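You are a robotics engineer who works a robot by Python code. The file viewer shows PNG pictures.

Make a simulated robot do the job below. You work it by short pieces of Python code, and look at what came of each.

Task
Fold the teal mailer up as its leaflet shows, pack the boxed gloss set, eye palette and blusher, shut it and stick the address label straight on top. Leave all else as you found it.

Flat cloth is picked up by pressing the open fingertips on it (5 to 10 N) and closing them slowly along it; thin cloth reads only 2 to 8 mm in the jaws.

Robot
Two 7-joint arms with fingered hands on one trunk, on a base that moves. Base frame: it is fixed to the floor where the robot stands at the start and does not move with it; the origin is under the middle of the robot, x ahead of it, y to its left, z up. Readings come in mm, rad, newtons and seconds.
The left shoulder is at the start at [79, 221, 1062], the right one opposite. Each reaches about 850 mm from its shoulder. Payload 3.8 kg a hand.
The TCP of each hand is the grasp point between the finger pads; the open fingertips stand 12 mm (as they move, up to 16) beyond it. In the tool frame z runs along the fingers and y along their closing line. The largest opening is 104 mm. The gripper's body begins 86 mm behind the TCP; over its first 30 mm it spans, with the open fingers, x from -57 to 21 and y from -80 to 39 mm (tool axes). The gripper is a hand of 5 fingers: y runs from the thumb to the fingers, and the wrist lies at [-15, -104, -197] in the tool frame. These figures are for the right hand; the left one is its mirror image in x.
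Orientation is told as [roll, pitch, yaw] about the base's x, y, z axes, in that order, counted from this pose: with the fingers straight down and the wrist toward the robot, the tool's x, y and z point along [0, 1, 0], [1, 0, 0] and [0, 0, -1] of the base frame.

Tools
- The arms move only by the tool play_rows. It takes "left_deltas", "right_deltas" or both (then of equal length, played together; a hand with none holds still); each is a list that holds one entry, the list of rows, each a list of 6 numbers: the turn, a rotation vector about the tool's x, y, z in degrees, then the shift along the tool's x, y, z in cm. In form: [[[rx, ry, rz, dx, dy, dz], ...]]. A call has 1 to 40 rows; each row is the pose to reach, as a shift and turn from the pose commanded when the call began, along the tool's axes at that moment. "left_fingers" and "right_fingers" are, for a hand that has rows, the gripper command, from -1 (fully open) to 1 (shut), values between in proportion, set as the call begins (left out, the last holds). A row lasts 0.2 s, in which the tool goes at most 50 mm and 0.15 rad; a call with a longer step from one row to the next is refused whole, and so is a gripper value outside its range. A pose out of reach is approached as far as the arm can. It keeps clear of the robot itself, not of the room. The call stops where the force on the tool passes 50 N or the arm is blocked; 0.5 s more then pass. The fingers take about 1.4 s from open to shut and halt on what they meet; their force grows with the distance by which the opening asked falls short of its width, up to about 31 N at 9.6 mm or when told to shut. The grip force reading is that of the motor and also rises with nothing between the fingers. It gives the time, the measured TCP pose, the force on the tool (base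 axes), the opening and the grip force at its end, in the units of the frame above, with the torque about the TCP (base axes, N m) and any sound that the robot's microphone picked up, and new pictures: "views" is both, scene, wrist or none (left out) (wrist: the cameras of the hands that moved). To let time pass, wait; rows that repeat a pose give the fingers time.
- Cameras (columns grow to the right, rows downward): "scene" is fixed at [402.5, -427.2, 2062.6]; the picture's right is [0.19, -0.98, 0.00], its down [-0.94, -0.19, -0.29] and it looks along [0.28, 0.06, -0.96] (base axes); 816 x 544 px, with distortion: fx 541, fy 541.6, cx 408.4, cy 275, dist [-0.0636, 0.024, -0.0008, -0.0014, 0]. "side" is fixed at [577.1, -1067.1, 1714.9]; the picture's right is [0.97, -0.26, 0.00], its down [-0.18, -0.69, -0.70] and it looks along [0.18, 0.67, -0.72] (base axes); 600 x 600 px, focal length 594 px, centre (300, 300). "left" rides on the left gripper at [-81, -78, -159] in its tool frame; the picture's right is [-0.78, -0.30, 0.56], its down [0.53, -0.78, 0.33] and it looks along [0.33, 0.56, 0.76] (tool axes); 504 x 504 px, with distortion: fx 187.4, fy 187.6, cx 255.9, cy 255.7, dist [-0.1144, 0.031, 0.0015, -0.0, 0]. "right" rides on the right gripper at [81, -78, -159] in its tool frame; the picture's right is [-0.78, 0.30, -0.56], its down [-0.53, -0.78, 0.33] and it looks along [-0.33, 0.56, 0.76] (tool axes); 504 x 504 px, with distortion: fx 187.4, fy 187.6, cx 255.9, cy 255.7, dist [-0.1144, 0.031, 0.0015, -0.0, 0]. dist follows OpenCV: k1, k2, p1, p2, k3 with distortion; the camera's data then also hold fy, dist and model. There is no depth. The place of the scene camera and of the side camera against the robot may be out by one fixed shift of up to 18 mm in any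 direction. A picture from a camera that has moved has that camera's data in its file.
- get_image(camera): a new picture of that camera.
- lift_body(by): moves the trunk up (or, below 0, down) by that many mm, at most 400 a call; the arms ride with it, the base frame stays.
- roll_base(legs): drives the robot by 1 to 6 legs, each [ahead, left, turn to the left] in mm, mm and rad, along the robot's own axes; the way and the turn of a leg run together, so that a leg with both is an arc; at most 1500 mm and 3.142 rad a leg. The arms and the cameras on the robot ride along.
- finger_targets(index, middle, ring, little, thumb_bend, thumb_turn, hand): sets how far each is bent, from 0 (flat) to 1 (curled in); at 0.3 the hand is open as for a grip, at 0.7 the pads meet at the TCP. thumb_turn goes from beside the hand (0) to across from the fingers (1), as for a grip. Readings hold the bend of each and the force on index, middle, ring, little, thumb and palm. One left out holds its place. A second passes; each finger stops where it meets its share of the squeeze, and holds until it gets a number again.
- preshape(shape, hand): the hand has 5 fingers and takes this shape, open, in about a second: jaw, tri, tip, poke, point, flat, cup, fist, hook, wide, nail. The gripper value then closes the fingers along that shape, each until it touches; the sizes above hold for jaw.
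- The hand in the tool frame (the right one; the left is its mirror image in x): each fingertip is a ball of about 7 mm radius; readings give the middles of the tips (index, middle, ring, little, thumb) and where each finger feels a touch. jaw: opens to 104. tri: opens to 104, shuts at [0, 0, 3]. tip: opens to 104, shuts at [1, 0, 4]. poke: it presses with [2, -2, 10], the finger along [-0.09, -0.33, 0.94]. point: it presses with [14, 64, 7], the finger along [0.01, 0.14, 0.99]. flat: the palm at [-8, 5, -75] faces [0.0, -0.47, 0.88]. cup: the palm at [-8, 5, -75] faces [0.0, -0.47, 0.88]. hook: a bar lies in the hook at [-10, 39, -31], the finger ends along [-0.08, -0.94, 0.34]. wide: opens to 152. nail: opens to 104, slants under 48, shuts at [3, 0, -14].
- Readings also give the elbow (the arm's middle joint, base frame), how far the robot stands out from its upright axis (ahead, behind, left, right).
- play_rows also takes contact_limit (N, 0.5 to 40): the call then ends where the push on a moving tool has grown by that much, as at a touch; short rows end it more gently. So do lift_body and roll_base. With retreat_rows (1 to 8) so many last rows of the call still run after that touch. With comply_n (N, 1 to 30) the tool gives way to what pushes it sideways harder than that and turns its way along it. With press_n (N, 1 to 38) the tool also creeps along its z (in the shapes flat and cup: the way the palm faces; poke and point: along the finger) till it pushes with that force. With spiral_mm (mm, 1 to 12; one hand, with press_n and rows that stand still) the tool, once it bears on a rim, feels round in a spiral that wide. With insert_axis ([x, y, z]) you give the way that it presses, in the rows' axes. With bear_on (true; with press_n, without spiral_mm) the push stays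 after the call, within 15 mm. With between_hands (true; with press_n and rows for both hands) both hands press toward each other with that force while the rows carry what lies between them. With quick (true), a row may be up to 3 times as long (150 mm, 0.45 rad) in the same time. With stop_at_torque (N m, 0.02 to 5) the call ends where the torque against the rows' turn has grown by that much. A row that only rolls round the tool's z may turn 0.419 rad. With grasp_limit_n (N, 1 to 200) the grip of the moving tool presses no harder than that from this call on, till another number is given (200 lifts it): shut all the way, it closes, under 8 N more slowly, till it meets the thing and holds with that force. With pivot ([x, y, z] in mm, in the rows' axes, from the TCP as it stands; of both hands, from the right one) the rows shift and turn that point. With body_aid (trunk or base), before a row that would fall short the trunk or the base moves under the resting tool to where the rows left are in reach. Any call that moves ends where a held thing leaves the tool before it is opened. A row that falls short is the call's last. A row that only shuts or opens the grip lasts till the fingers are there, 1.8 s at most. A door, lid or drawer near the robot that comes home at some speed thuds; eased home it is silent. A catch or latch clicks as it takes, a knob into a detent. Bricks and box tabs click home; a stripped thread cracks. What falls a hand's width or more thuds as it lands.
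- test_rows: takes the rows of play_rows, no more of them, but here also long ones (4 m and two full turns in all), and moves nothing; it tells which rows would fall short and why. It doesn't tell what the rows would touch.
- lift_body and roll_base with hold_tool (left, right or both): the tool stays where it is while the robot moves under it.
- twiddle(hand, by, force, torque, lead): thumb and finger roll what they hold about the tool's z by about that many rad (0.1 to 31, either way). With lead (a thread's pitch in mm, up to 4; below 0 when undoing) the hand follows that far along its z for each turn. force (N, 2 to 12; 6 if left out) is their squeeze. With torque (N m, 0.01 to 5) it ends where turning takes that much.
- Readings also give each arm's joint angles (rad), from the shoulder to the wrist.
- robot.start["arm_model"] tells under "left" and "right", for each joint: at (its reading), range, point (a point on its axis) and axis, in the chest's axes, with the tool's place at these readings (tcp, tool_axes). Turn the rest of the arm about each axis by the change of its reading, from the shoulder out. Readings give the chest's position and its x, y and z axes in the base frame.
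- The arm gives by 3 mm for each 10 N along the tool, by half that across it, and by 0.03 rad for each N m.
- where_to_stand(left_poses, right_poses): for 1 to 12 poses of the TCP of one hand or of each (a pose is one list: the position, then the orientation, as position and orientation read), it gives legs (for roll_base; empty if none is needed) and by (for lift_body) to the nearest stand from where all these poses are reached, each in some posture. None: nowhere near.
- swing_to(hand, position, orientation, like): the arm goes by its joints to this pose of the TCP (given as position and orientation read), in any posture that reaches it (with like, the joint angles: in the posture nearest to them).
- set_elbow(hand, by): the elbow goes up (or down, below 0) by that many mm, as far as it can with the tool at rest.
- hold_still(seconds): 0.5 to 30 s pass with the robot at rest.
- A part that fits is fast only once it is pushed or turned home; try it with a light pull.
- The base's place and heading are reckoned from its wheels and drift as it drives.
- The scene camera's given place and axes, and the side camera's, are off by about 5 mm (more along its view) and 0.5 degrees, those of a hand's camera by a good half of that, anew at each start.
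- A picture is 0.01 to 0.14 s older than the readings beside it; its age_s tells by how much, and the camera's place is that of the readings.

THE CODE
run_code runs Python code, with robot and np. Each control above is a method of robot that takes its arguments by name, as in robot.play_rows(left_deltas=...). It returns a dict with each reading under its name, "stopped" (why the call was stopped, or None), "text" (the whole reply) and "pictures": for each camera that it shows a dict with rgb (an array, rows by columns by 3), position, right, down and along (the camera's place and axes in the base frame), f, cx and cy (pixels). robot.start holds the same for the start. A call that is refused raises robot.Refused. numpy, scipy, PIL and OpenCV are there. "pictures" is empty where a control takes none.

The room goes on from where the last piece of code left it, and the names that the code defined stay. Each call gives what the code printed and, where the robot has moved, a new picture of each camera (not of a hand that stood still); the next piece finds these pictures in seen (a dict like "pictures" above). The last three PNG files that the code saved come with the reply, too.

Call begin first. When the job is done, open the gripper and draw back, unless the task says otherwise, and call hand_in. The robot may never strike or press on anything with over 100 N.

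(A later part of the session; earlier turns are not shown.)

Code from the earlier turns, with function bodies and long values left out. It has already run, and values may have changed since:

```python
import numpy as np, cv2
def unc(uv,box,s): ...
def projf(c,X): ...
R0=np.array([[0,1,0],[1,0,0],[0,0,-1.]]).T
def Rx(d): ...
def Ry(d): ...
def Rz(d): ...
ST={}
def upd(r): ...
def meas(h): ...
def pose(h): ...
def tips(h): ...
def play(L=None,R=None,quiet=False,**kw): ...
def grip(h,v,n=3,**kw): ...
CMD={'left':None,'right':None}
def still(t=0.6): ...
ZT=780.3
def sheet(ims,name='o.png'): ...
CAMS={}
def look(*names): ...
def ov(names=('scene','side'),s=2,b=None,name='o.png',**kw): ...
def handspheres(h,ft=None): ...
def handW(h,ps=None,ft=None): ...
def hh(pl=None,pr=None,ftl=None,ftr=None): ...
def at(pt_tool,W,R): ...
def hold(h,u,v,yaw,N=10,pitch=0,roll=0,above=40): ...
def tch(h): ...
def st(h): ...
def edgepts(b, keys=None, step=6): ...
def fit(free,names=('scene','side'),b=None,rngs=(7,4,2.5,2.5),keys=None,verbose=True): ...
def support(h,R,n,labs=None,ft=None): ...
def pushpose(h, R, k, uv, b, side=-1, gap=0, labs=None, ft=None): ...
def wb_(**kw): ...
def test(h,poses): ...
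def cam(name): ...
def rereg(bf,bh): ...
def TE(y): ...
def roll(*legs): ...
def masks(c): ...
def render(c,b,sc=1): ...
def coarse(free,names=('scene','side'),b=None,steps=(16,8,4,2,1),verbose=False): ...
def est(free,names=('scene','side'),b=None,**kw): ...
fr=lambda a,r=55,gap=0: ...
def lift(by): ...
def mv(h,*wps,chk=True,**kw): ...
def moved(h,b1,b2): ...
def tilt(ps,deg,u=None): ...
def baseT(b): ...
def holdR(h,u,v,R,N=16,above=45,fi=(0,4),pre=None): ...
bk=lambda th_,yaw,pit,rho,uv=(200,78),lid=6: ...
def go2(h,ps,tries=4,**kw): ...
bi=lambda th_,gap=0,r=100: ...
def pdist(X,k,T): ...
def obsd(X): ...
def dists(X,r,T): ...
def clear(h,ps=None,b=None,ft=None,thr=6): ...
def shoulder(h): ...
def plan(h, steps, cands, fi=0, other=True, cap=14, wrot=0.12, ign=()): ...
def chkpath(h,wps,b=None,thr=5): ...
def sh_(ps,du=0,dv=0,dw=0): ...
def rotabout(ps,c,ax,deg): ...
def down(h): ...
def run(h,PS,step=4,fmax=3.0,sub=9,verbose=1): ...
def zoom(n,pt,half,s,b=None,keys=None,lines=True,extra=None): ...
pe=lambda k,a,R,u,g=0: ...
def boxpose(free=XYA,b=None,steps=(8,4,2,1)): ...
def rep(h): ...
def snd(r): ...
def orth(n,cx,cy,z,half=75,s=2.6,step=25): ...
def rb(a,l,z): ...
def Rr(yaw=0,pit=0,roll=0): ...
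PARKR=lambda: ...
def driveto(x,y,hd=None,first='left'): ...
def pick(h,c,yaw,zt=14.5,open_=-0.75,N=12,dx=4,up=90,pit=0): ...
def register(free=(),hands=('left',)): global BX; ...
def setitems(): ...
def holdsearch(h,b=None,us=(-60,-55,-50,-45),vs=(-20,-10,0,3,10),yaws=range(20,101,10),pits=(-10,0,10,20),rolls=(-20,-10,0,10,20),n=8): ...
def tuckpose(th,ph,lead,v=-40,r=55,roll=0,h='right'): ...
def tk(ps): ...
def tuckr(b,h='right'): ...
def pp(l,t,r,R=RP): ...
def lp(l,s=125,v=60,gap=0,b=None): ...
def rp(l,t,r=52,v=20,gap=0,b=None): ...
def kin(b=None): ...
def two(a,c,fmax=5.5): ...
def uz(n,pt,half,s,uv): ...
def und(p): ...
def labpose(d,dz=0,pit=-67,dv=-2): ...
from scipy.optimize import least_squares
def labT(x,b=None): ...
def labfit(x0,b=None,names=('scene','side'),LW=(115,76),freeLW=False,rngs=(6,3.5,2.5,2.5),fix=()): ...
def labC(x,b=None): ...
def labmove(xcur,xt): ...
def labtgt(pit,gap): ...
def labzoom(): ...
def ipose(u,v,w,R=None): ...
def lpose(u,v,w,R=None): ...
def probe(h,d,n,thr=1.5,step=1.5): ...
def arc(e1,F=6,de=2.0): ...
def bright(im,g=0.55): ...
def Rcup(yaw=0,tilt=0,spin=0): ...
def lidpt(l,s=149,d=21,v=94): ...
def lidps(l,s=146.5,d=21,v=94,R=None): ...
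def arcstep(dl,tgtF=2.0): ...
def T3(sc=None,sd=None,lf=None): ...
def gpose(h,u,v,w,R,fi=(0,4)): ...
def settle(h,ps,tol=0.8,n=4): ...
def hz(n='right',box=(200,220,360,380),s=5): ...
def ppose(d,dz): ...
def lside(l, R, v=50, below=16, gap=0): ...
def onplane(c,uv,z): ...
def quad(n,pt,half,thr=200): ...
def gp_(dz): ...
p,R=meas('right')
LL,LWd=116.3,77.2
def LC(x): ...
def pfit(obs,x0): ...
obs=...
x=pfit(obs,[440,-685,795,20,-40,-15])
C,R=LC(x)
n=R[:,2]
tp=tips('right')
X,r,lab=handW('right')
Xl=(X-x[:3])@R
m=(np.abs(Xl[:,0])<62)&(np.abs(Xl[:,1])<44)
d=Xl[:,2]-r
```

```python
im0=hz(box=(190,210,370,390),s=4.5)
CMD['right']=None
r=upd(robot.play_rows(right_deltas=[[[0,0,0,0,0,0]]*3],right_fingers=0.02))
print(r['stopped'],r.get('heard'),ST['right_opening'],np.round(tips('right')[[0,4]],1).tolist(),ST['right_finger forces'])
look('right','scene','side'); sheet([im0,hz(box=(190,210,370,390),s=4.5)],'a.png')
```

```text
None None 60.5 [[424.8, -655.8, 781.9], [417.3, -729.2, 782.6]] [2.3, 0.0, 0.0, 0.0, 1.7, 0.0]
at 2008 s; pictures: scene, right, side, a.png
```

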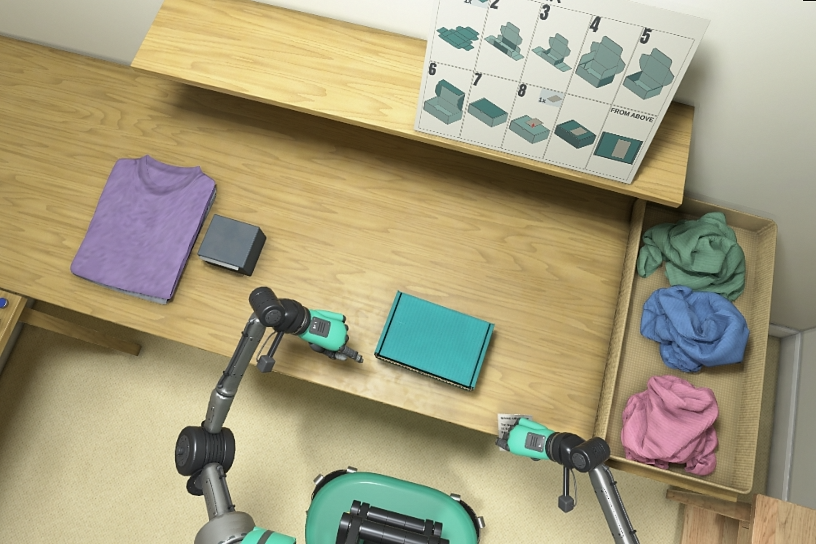

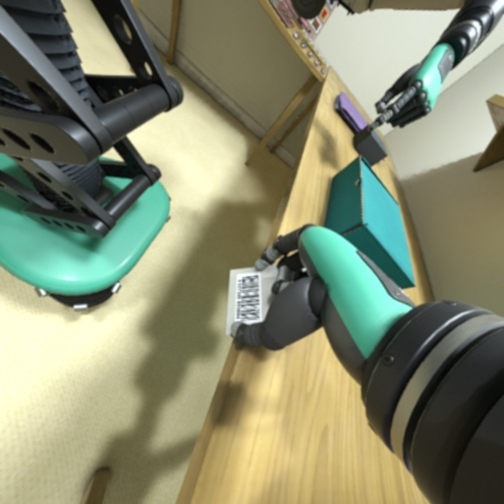

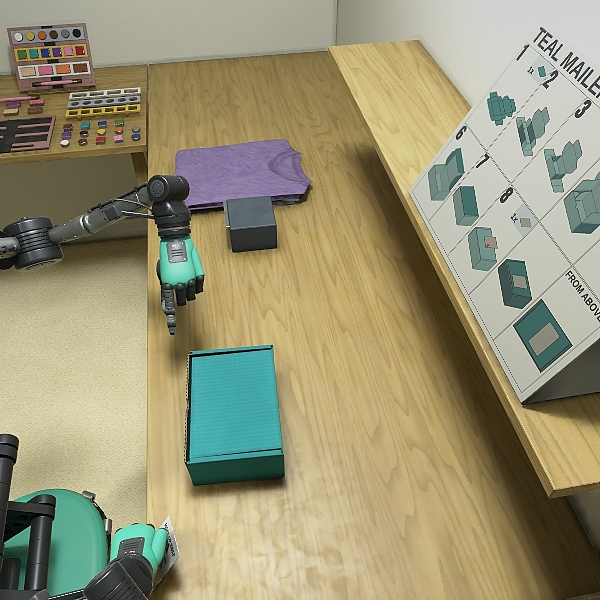

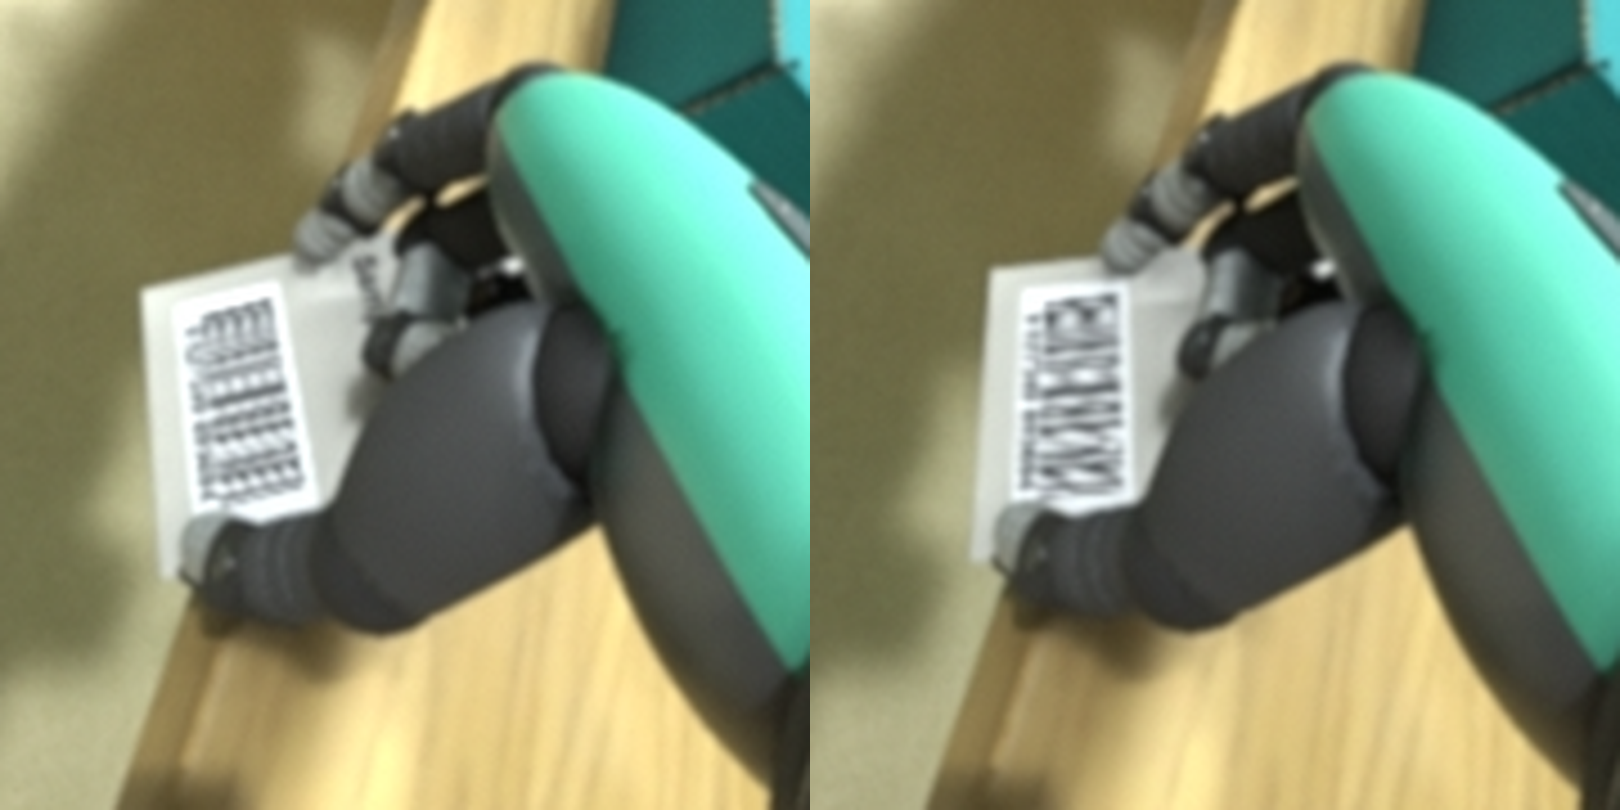

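```python
print(ST['right_wrist_force'],ST['right_fingertips'],ST.get('right_touch'),ST['right_gripper_force'])
sheet([hz('scene',(480,400,550,470),12),hz('side',(125,500,195,600),8.4)],'a.png')
hz('right',(210,235,320,360),9).save('b.png')
```

```text
[-0.3, 0.0, -0.2] [[-0.3, 35.9, 3.3], [-8.9, -3.3, -52.8], [-25.6, -7.0, -58.7], [-35.6, -6.9, -65.7], [0.6, -37.9, 2.6]] [[-2.8, 37.8, 11.4], None, None, None, [-2.6, -41.0, 11.1]] 3.5
at 2008 s; pictures: a.png, b.png
```

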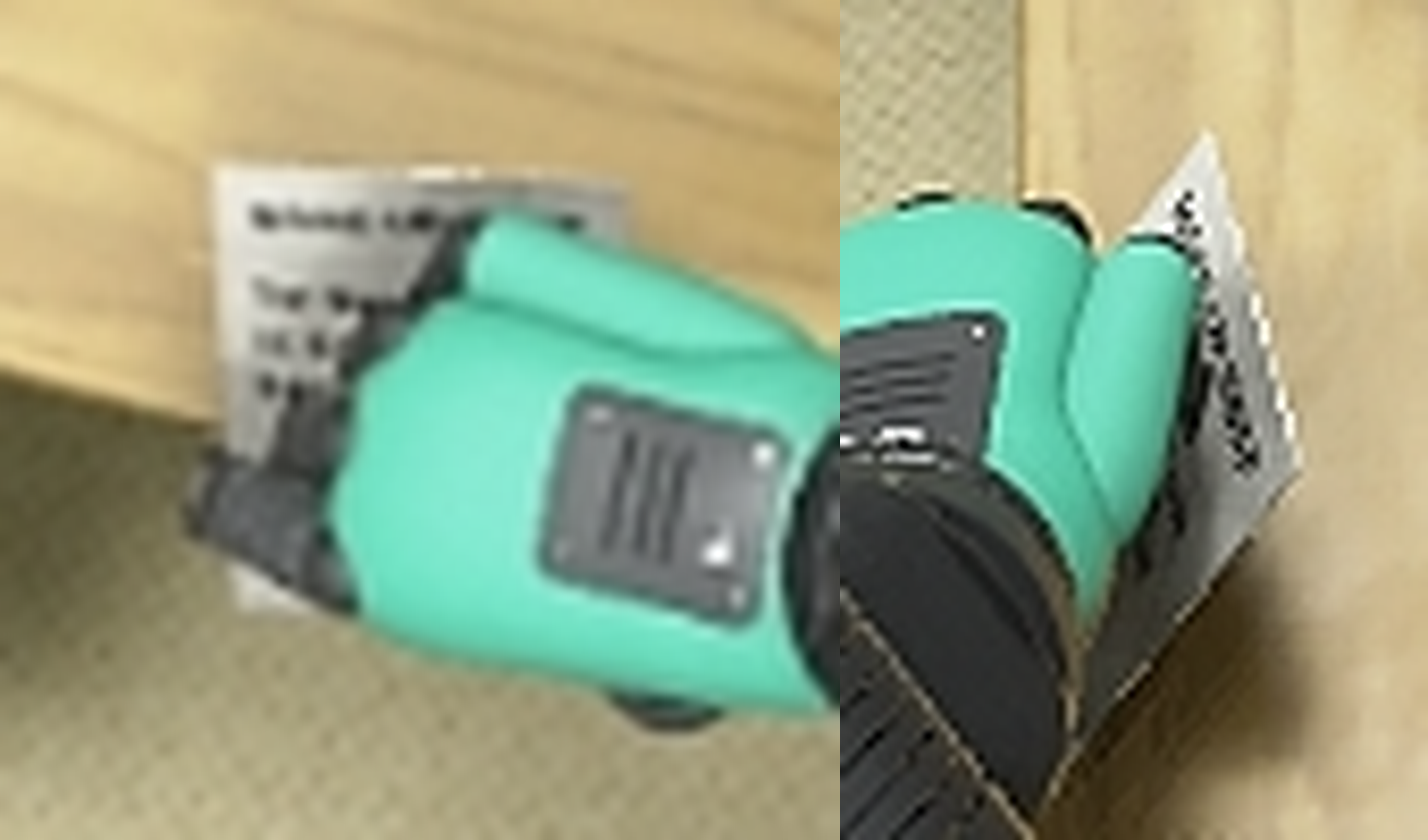

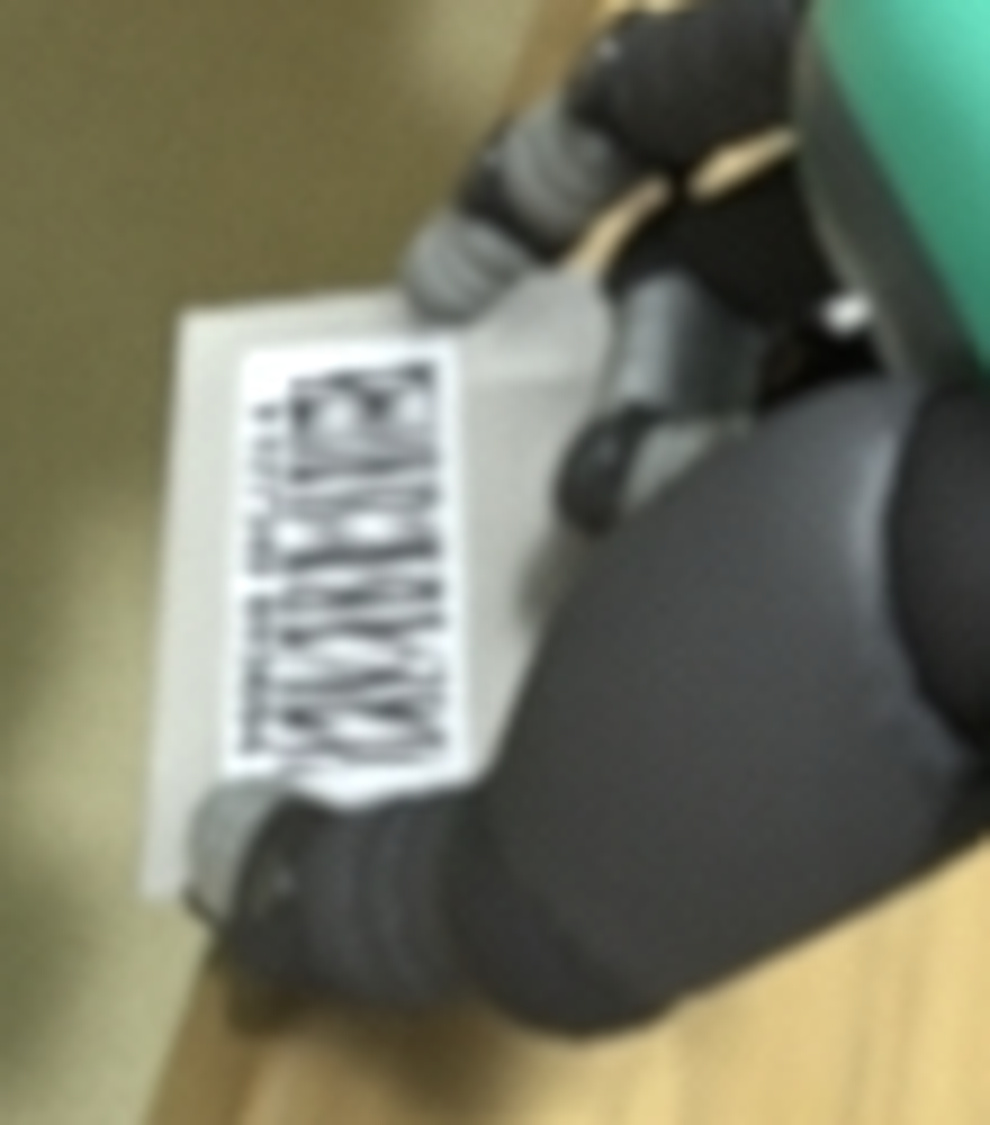

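```python
CMD['right']=None; p,R=meas('right'); dirn=Rz(-5.3)@np.array([np.cos(np.radians(49)),0,np.sin(np.radians(49))])
im0=hz(box=(190,210,370,390),s=4.5)
r=play(R=[(p+dirn*2.0*k,R) for k in range(1,11)],quiet=True)
print(r['stopped'],r.get('heard'),ST['right_opening'],np.round(tips('right')[[0,4]],1).tolist(),ST['right_finger forces'],r.get('right_touch'),ST['right_wrist_force'])
look('right','scene','side'); sheet([im0,hz(box=(190,210,370,390),s=4.5)],'a.png')
```

```text
stopped in row 10 (right hand): the held thing left the tool; the commanded pose is now the measured one None 49.9 [[437.2, -659.4, 796.5], [431.4, -724.8, 797.6]] [0.0, 0.0, 0.1, 0.0, 0.0, 0.0] None [-0.3, -0.3, 0.7]
at 2011 s; pictures: scene, right, side, a.png
```

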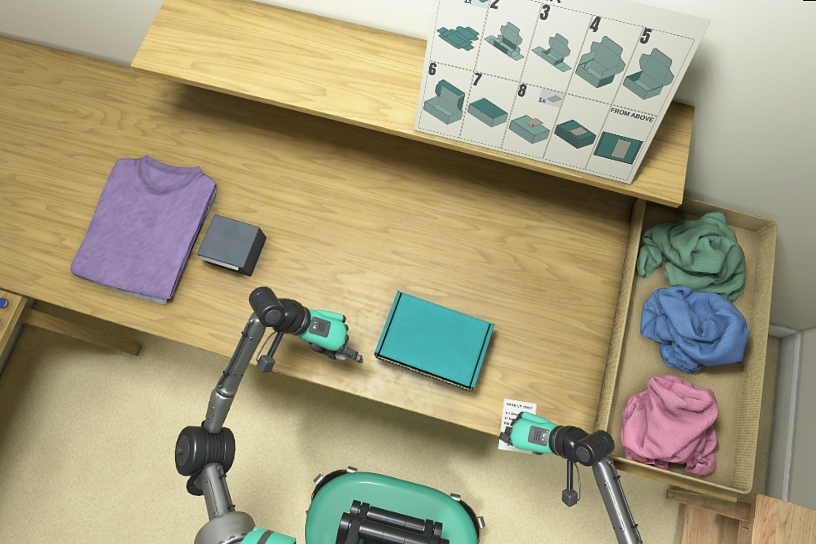

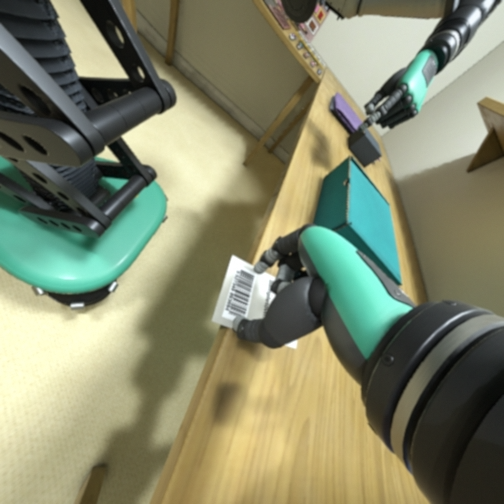

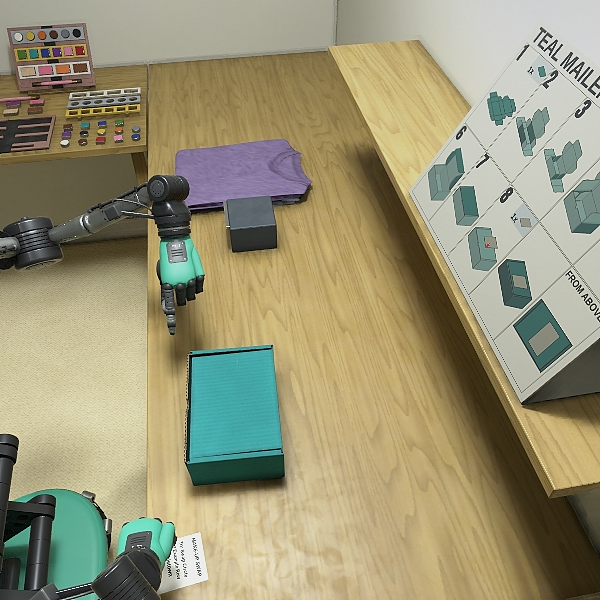

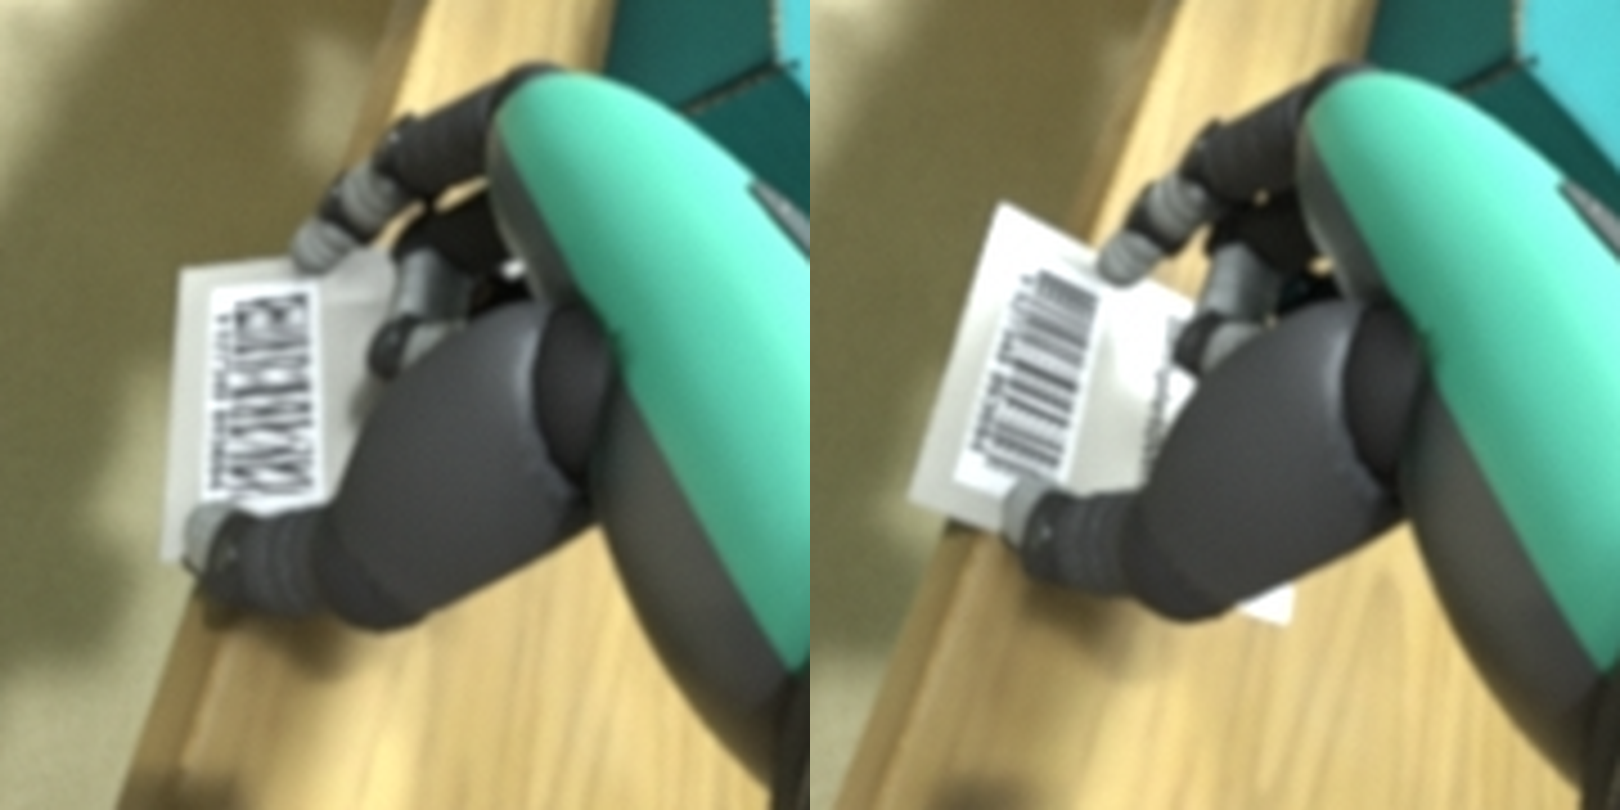

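```python
CMD['right']=None; p,R=meas('right')
go2('right',(p+[0,0,12],R),step=4); grip('right',-0.9,5); still()
look('right','scene','side'); hz(box=(190,210,370,390),s=5).save('a.png')
print(np.round(tips('right')[[0,4]],1).tolist(),ST['right_opening'])
```

```text
[[437.9, -639.5, 808.4], [427.2, -750.1, 810.9]] 95.1
at 2014 s; pictures: scene, right, side, a.png
```

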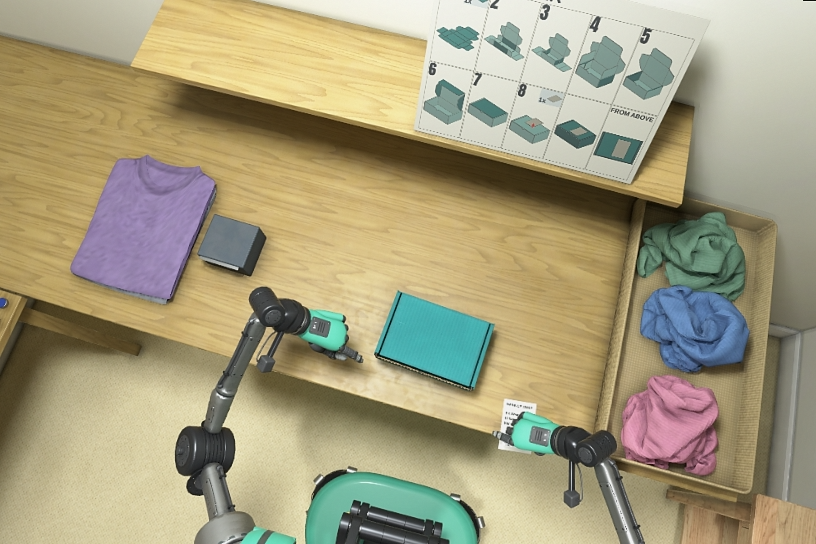

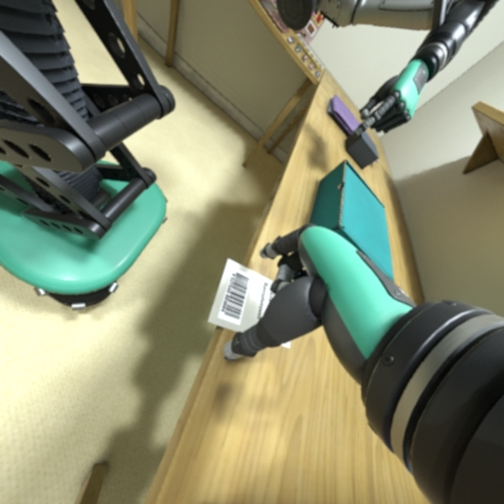

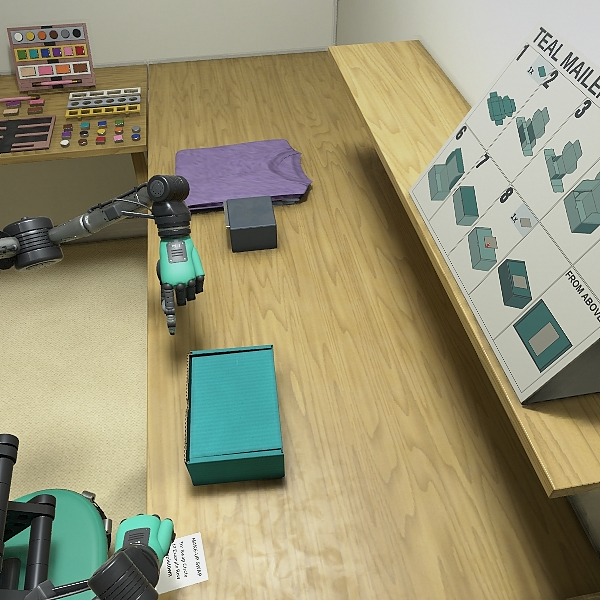

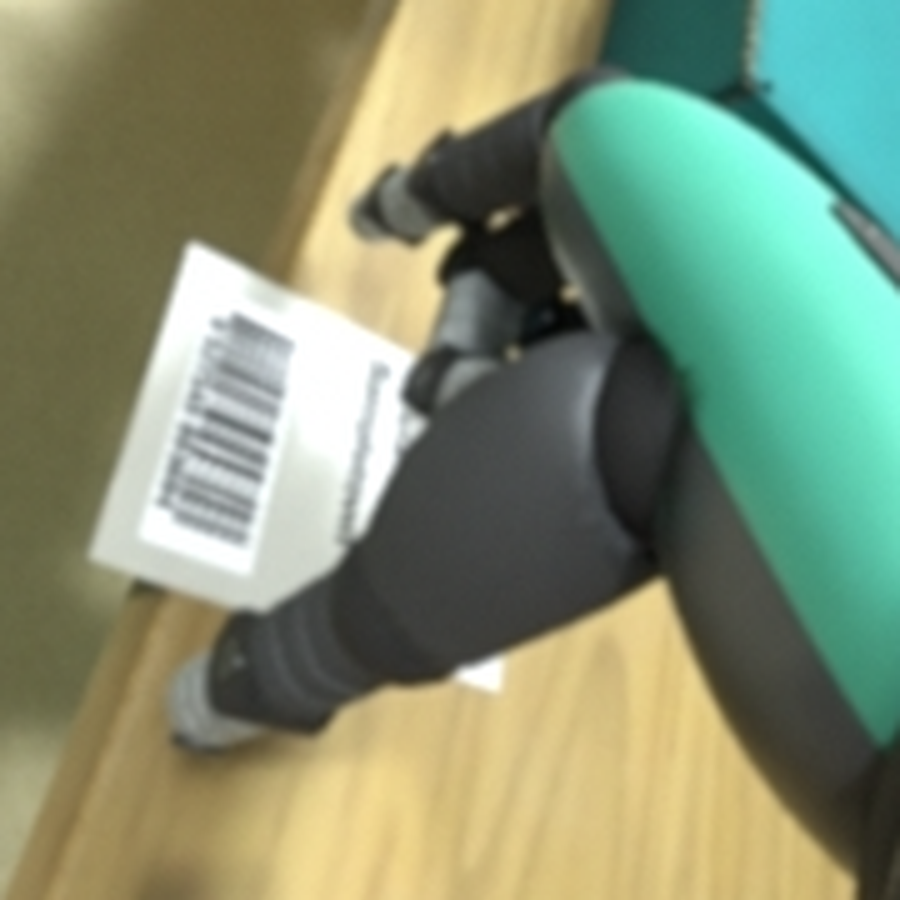

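```python
c=CAMS['right']; bx=(190,210)
FL_,FR_,BR_=[onplane(c,unc(q,bx,5),ZT+0.5) for q in ((192,238),(87,557),(500,694))]
print(np.round([FL_,FR_,BR_],1),np.linalg.norm(FL_-FR_),np.linalg.norm(BR_-FR_))
ya=np.degrees(np.arctan2(*(BR_-FR_)[[1,0]])); yb=np.degrees(np.arctan2(*(FL_-FR_)[[1,0]]))-90; print(ya,yb)
Fm=(FL_+FR_)/2; ym=(ya*1.5+yb)/2.5; RP2=Rz(ym+90)@R0
print('overhang L,R',TE(FL_[1])-FL_[0],TE(FR_[1])-FR_[0])
ftm=np.array(ST['right_fingertips'])[[0,4]].mean(0)
def lq(d,dz): 
    q=Fm+Rz(ym)@np.array([d,0,0]); return (np.array([q[0],q[1],ZT+dz])-RP2@ftm,RP2)
mv('right',lq(42,28),lq(42,12),step=5)
for i in range(10):
    r=go2('right',sh_(pose('right'),0,0,-1.0),step=2); f=ST['right_finger forces']
    print(np.round(meas('right')[0][2],1),np.round(tips('right')[[0,4],2],1).tolist(),f[0],f[4],r.get('right_touch'))
    if min(f[0],f[4])>0.4 or max(f)>3: break
print(ST['right_fingertips'],np.degrees(ST['right_orientation']))
```

```text
[[ 404.9 -652.4  780.8]
 [ 405.9 -730.3  780.8]
 [ 521.5 -729.5  780.8]] 78.00617410893001 115.62476533862416
0.4327549116111902 0.7620124436427744
overhang L,R 29.913535606214793 21.623925558749477
793.7 [789.7, 791.8] 0.0 0.0 None
793.7 [789.7, 791.8] 0.0 0.0 None
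792.8 [788.7, 791.0] 0.0 0.0 None
789.9 [785.9, 788.0] 0.0 0.0 None
789.7 [785.7, 787.8] 0.0 0.1 None
789.0 [785.0, 787.1] 0.9 0.8 [[0.6, 53.6, 10.1], None, None, None, [0.7, -57.4, 9.9]]
[[-0.2, 54.3, 4.2], [-8.8, -4.4, -46.9], [-24.6, -7.4, -54.7], [-36.5, -8.6, -62.1], [0.5, -56.8, 1.7]] [ 0.2 -0.2 90.6]
at 2019 s; pictures: scene, right, side
```

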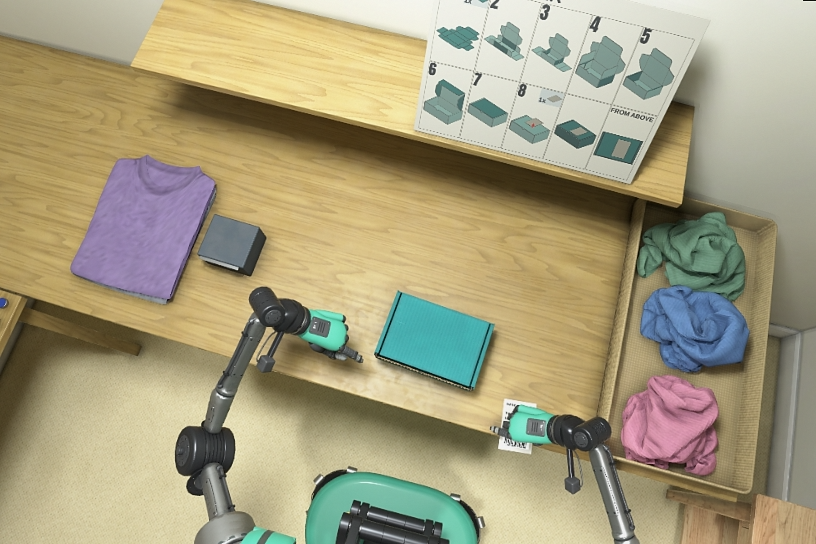

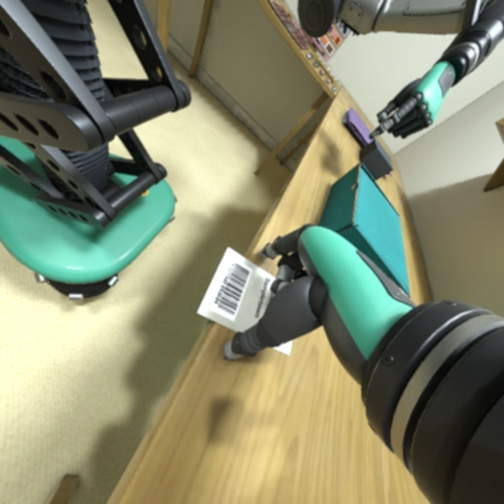

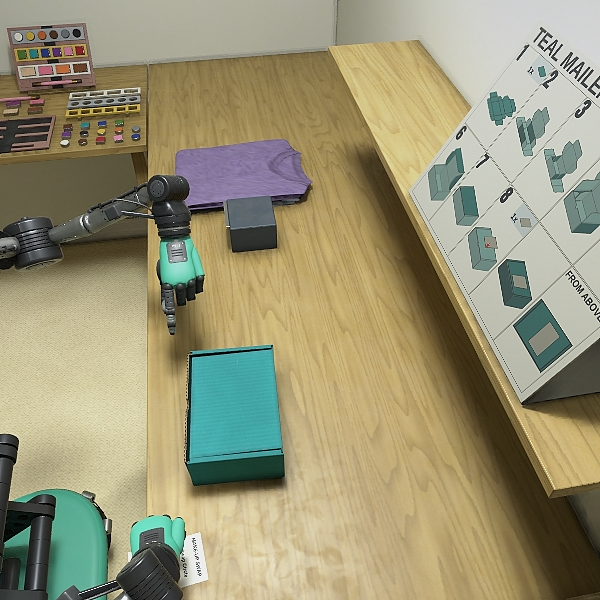

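```python
CMD['right']=None; p,R=meas('right'); ex=Rz(ym)@np.array([1.,0,0]); print(p,(p-Fm)@ex)
pts=[p+[0,0,2],p+[0,0,4]]+[p+[0,0,4]-ex*d for d in (5,10,16,22,28,32,32)]+[p+[0,0,z]-ex*32 for z in (2,0,-2,-4,-5.5,-6.7,-6.7)]
r=play(R=[(q,R) for q in pts],quiet=True); print(r['stopped'],meas('right')[0],ST['right_finger forces'])
look('right'); c=CAMS['right']; hz(box=(190,210,370,390),s=5).save('a.png')
print(np.round(tips('right')[[0,4]],1).tolist(), (meas('right')[0]-Fm)@Rz(ym))
```

```text
[ 448.3 -689.4  789. ] 42.91489911625164
None [ 416.9 -687.9  782.3] [0.1, 0.1, 0.1, 0.1, 0.1, 0.0]
[[416.8, -632.1, 779.2], [417.0, -744.7, 780.4]] [11.5  3.3  1.5]
at 2023 s; pictures: scene, right, side, a.png
```

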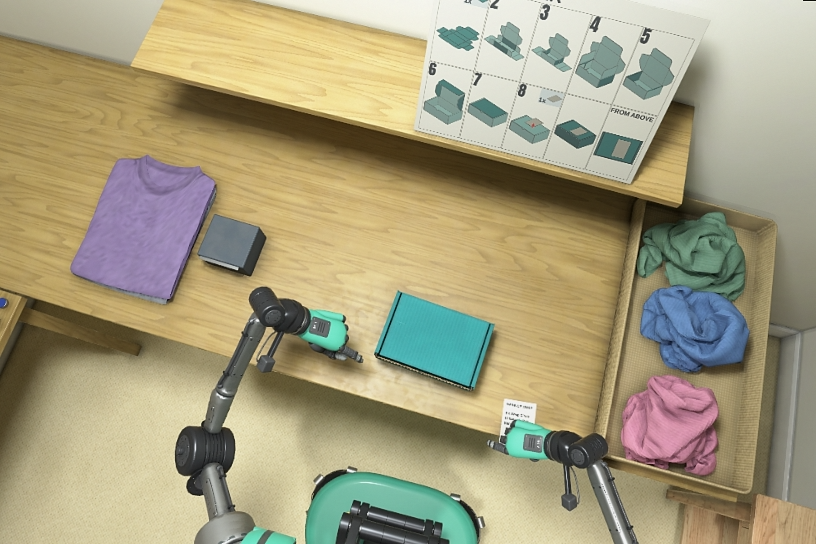

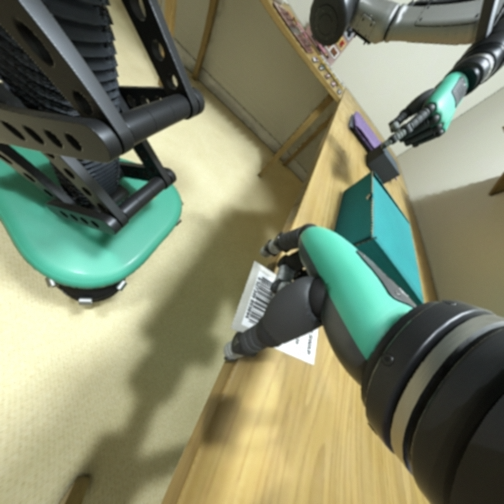

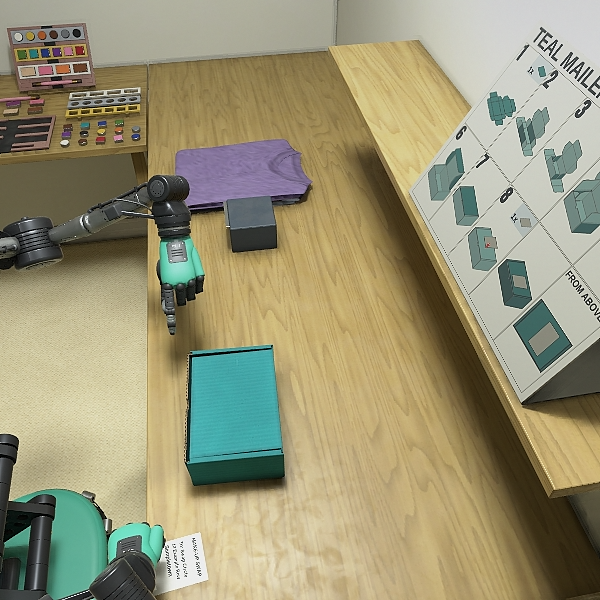

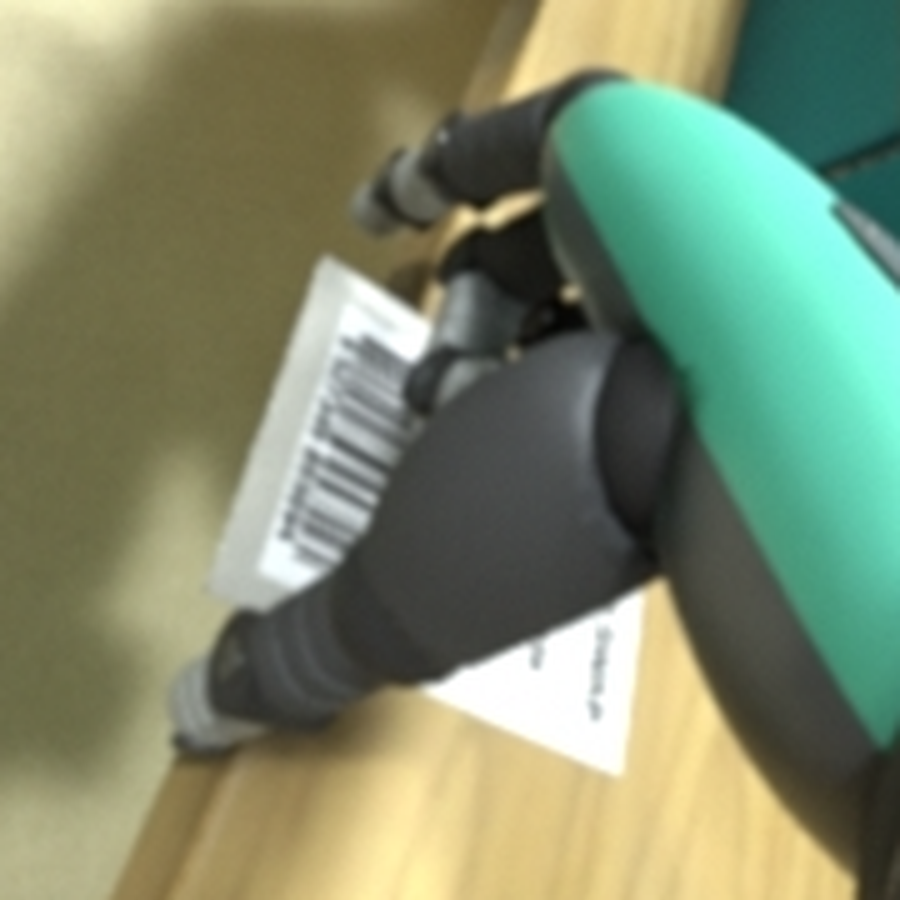

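```python
def z0(h,g,n=3,**kw):
    r=upd(robot.play_rows(**{h+'_deltas':[[[0,0,0,0,0,0]]*n],h+'_fingers':g},**kw)); CMD[h]=None
    print(g,r['stopped'],r.get('heard'),ST[h+'_opening'],ST[h+'_finger forces'],r.get(h+'_touch')); return r
z0('right',-0.66,3,grasp_limit_n=2.5)
z0('right',-0.55,3)
z0('right',-0.46,3)
look('right'); im0=hz(box=(190,210,370,390),s=4.5)
if ST['right_finger forces'][0]<2: z0('right',-0.37,4)
look('right'); sheet([im0,hz(box=(190,210,370,390),s=4.5)],'a.png')
```

```text
-0.66 None None 87.8 [0.1, 0.0, 0.0, 0.0, 0.0, 0.0] None
-0.55 None None 77.4 [0.1, 0.1, 0.0, 0.0, 0.0, 0.1] None
-0.46 None None 71.9 [0.1, 0.1, 0.0, 0.0, 0.1, 0.0] None
-0.37 None None 72.7 [1.9, 0.0, 0.0, 0.0, 1.8, 0.0] [[0.0, 38.1, 0.8], None, None, None, [-0.4, -38.1, 2.3]]
at 2030 s; pictures: scene, right, side, a.png
```

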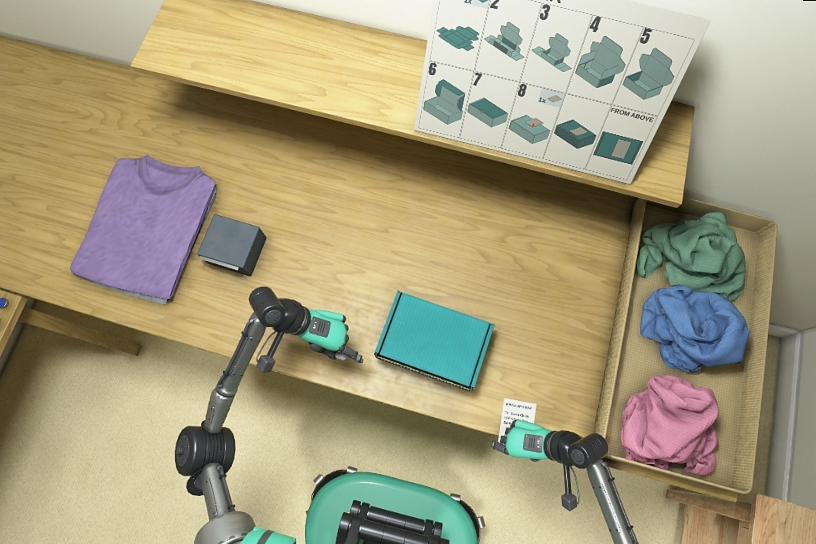

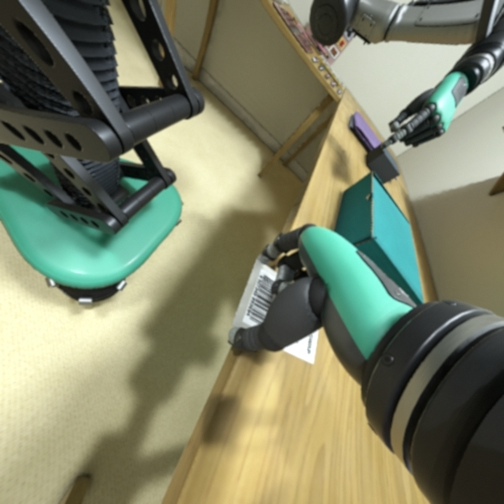

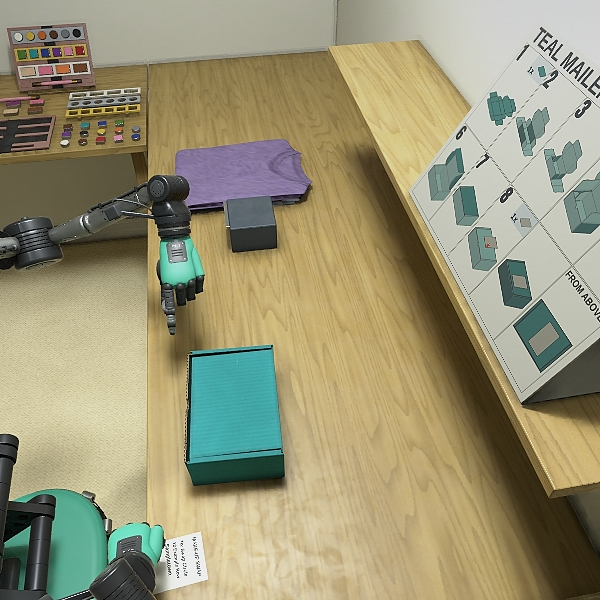

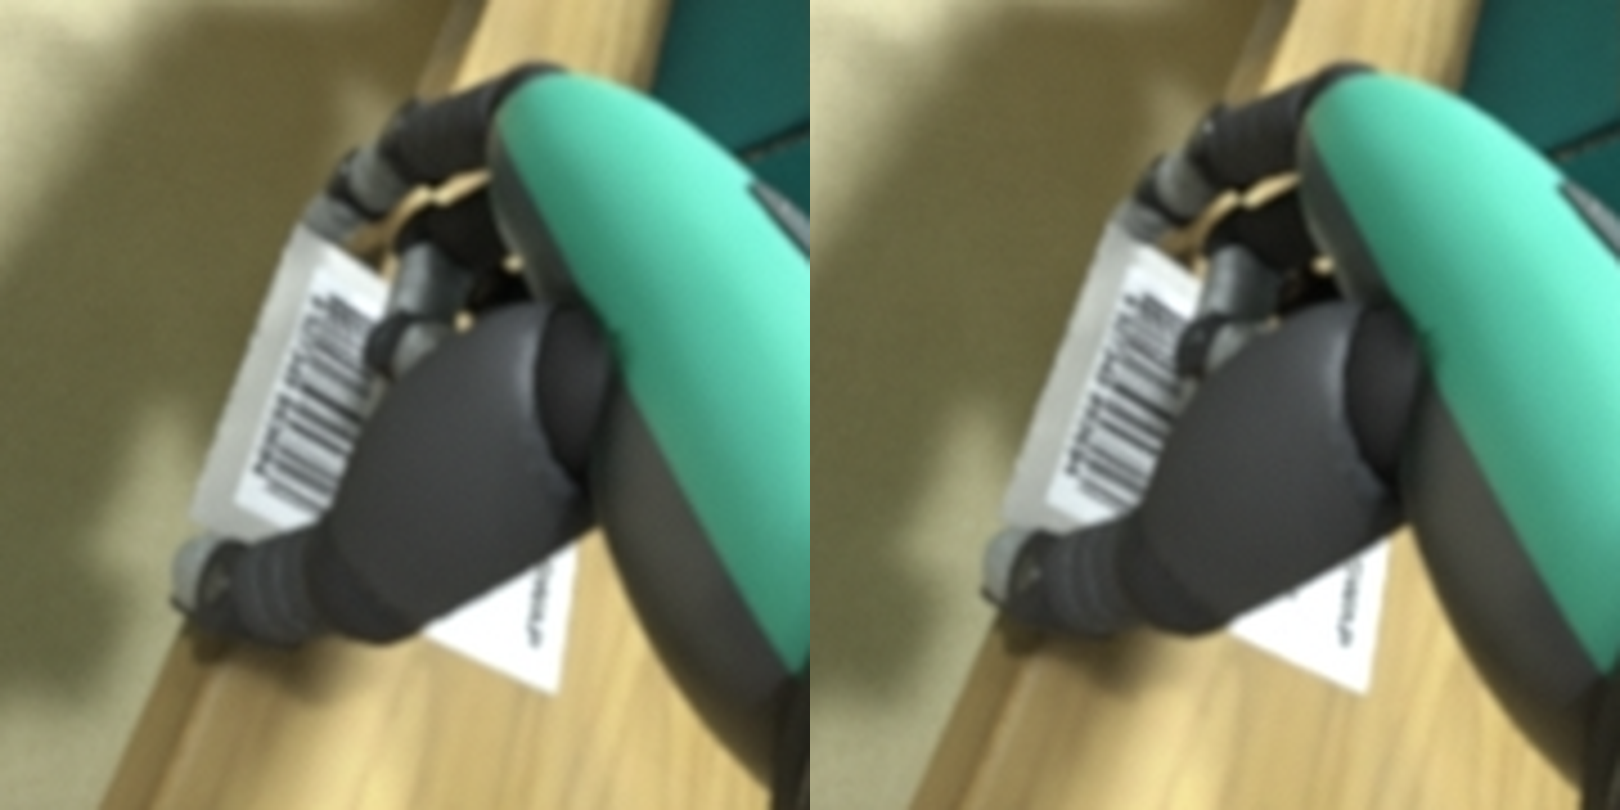

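```python
z0('right',-0.28,4,grasp_limit_n=3)
look('right'); im0=hz(box=(190,210,370,390),s=4.5)
f=ST['right_finger forces']
if min(f[0],f[4])>1.5:
    p,R=meas('right')
    pts=[p+[0,0,z] for z in (2,4,7,10,13)]+[p+[x,0,13+x*0.2] for x in (4,10,18,26,34,42,50,55)]
    r=play(R=[(q,R) for q in pts],quiet=True); still(1.0); print(r['stopped'],ST['right_finger forces'],r.get('right_touch'))
look('right','scene','side'); sheet([im0,hz(box=(190,210,370,390),s=4.5)],'a.png')
```

```text
-0.28 None None 69.5 [2.7, 0.0, 0.1, 0.1, 2.9, 0.0] [[0.5, 37.7, -1.5], None, None, None, [0.6, -37.6, 1.0]]
None [1.6, 0.0, 0.0, 0.0, 1.5, 0.0] [[1.7, 39.9, -11.2], None, None, None, [0.5, -36.4, -1.2]]
at 2035 s; pictures: scene, right, side, a.png
```

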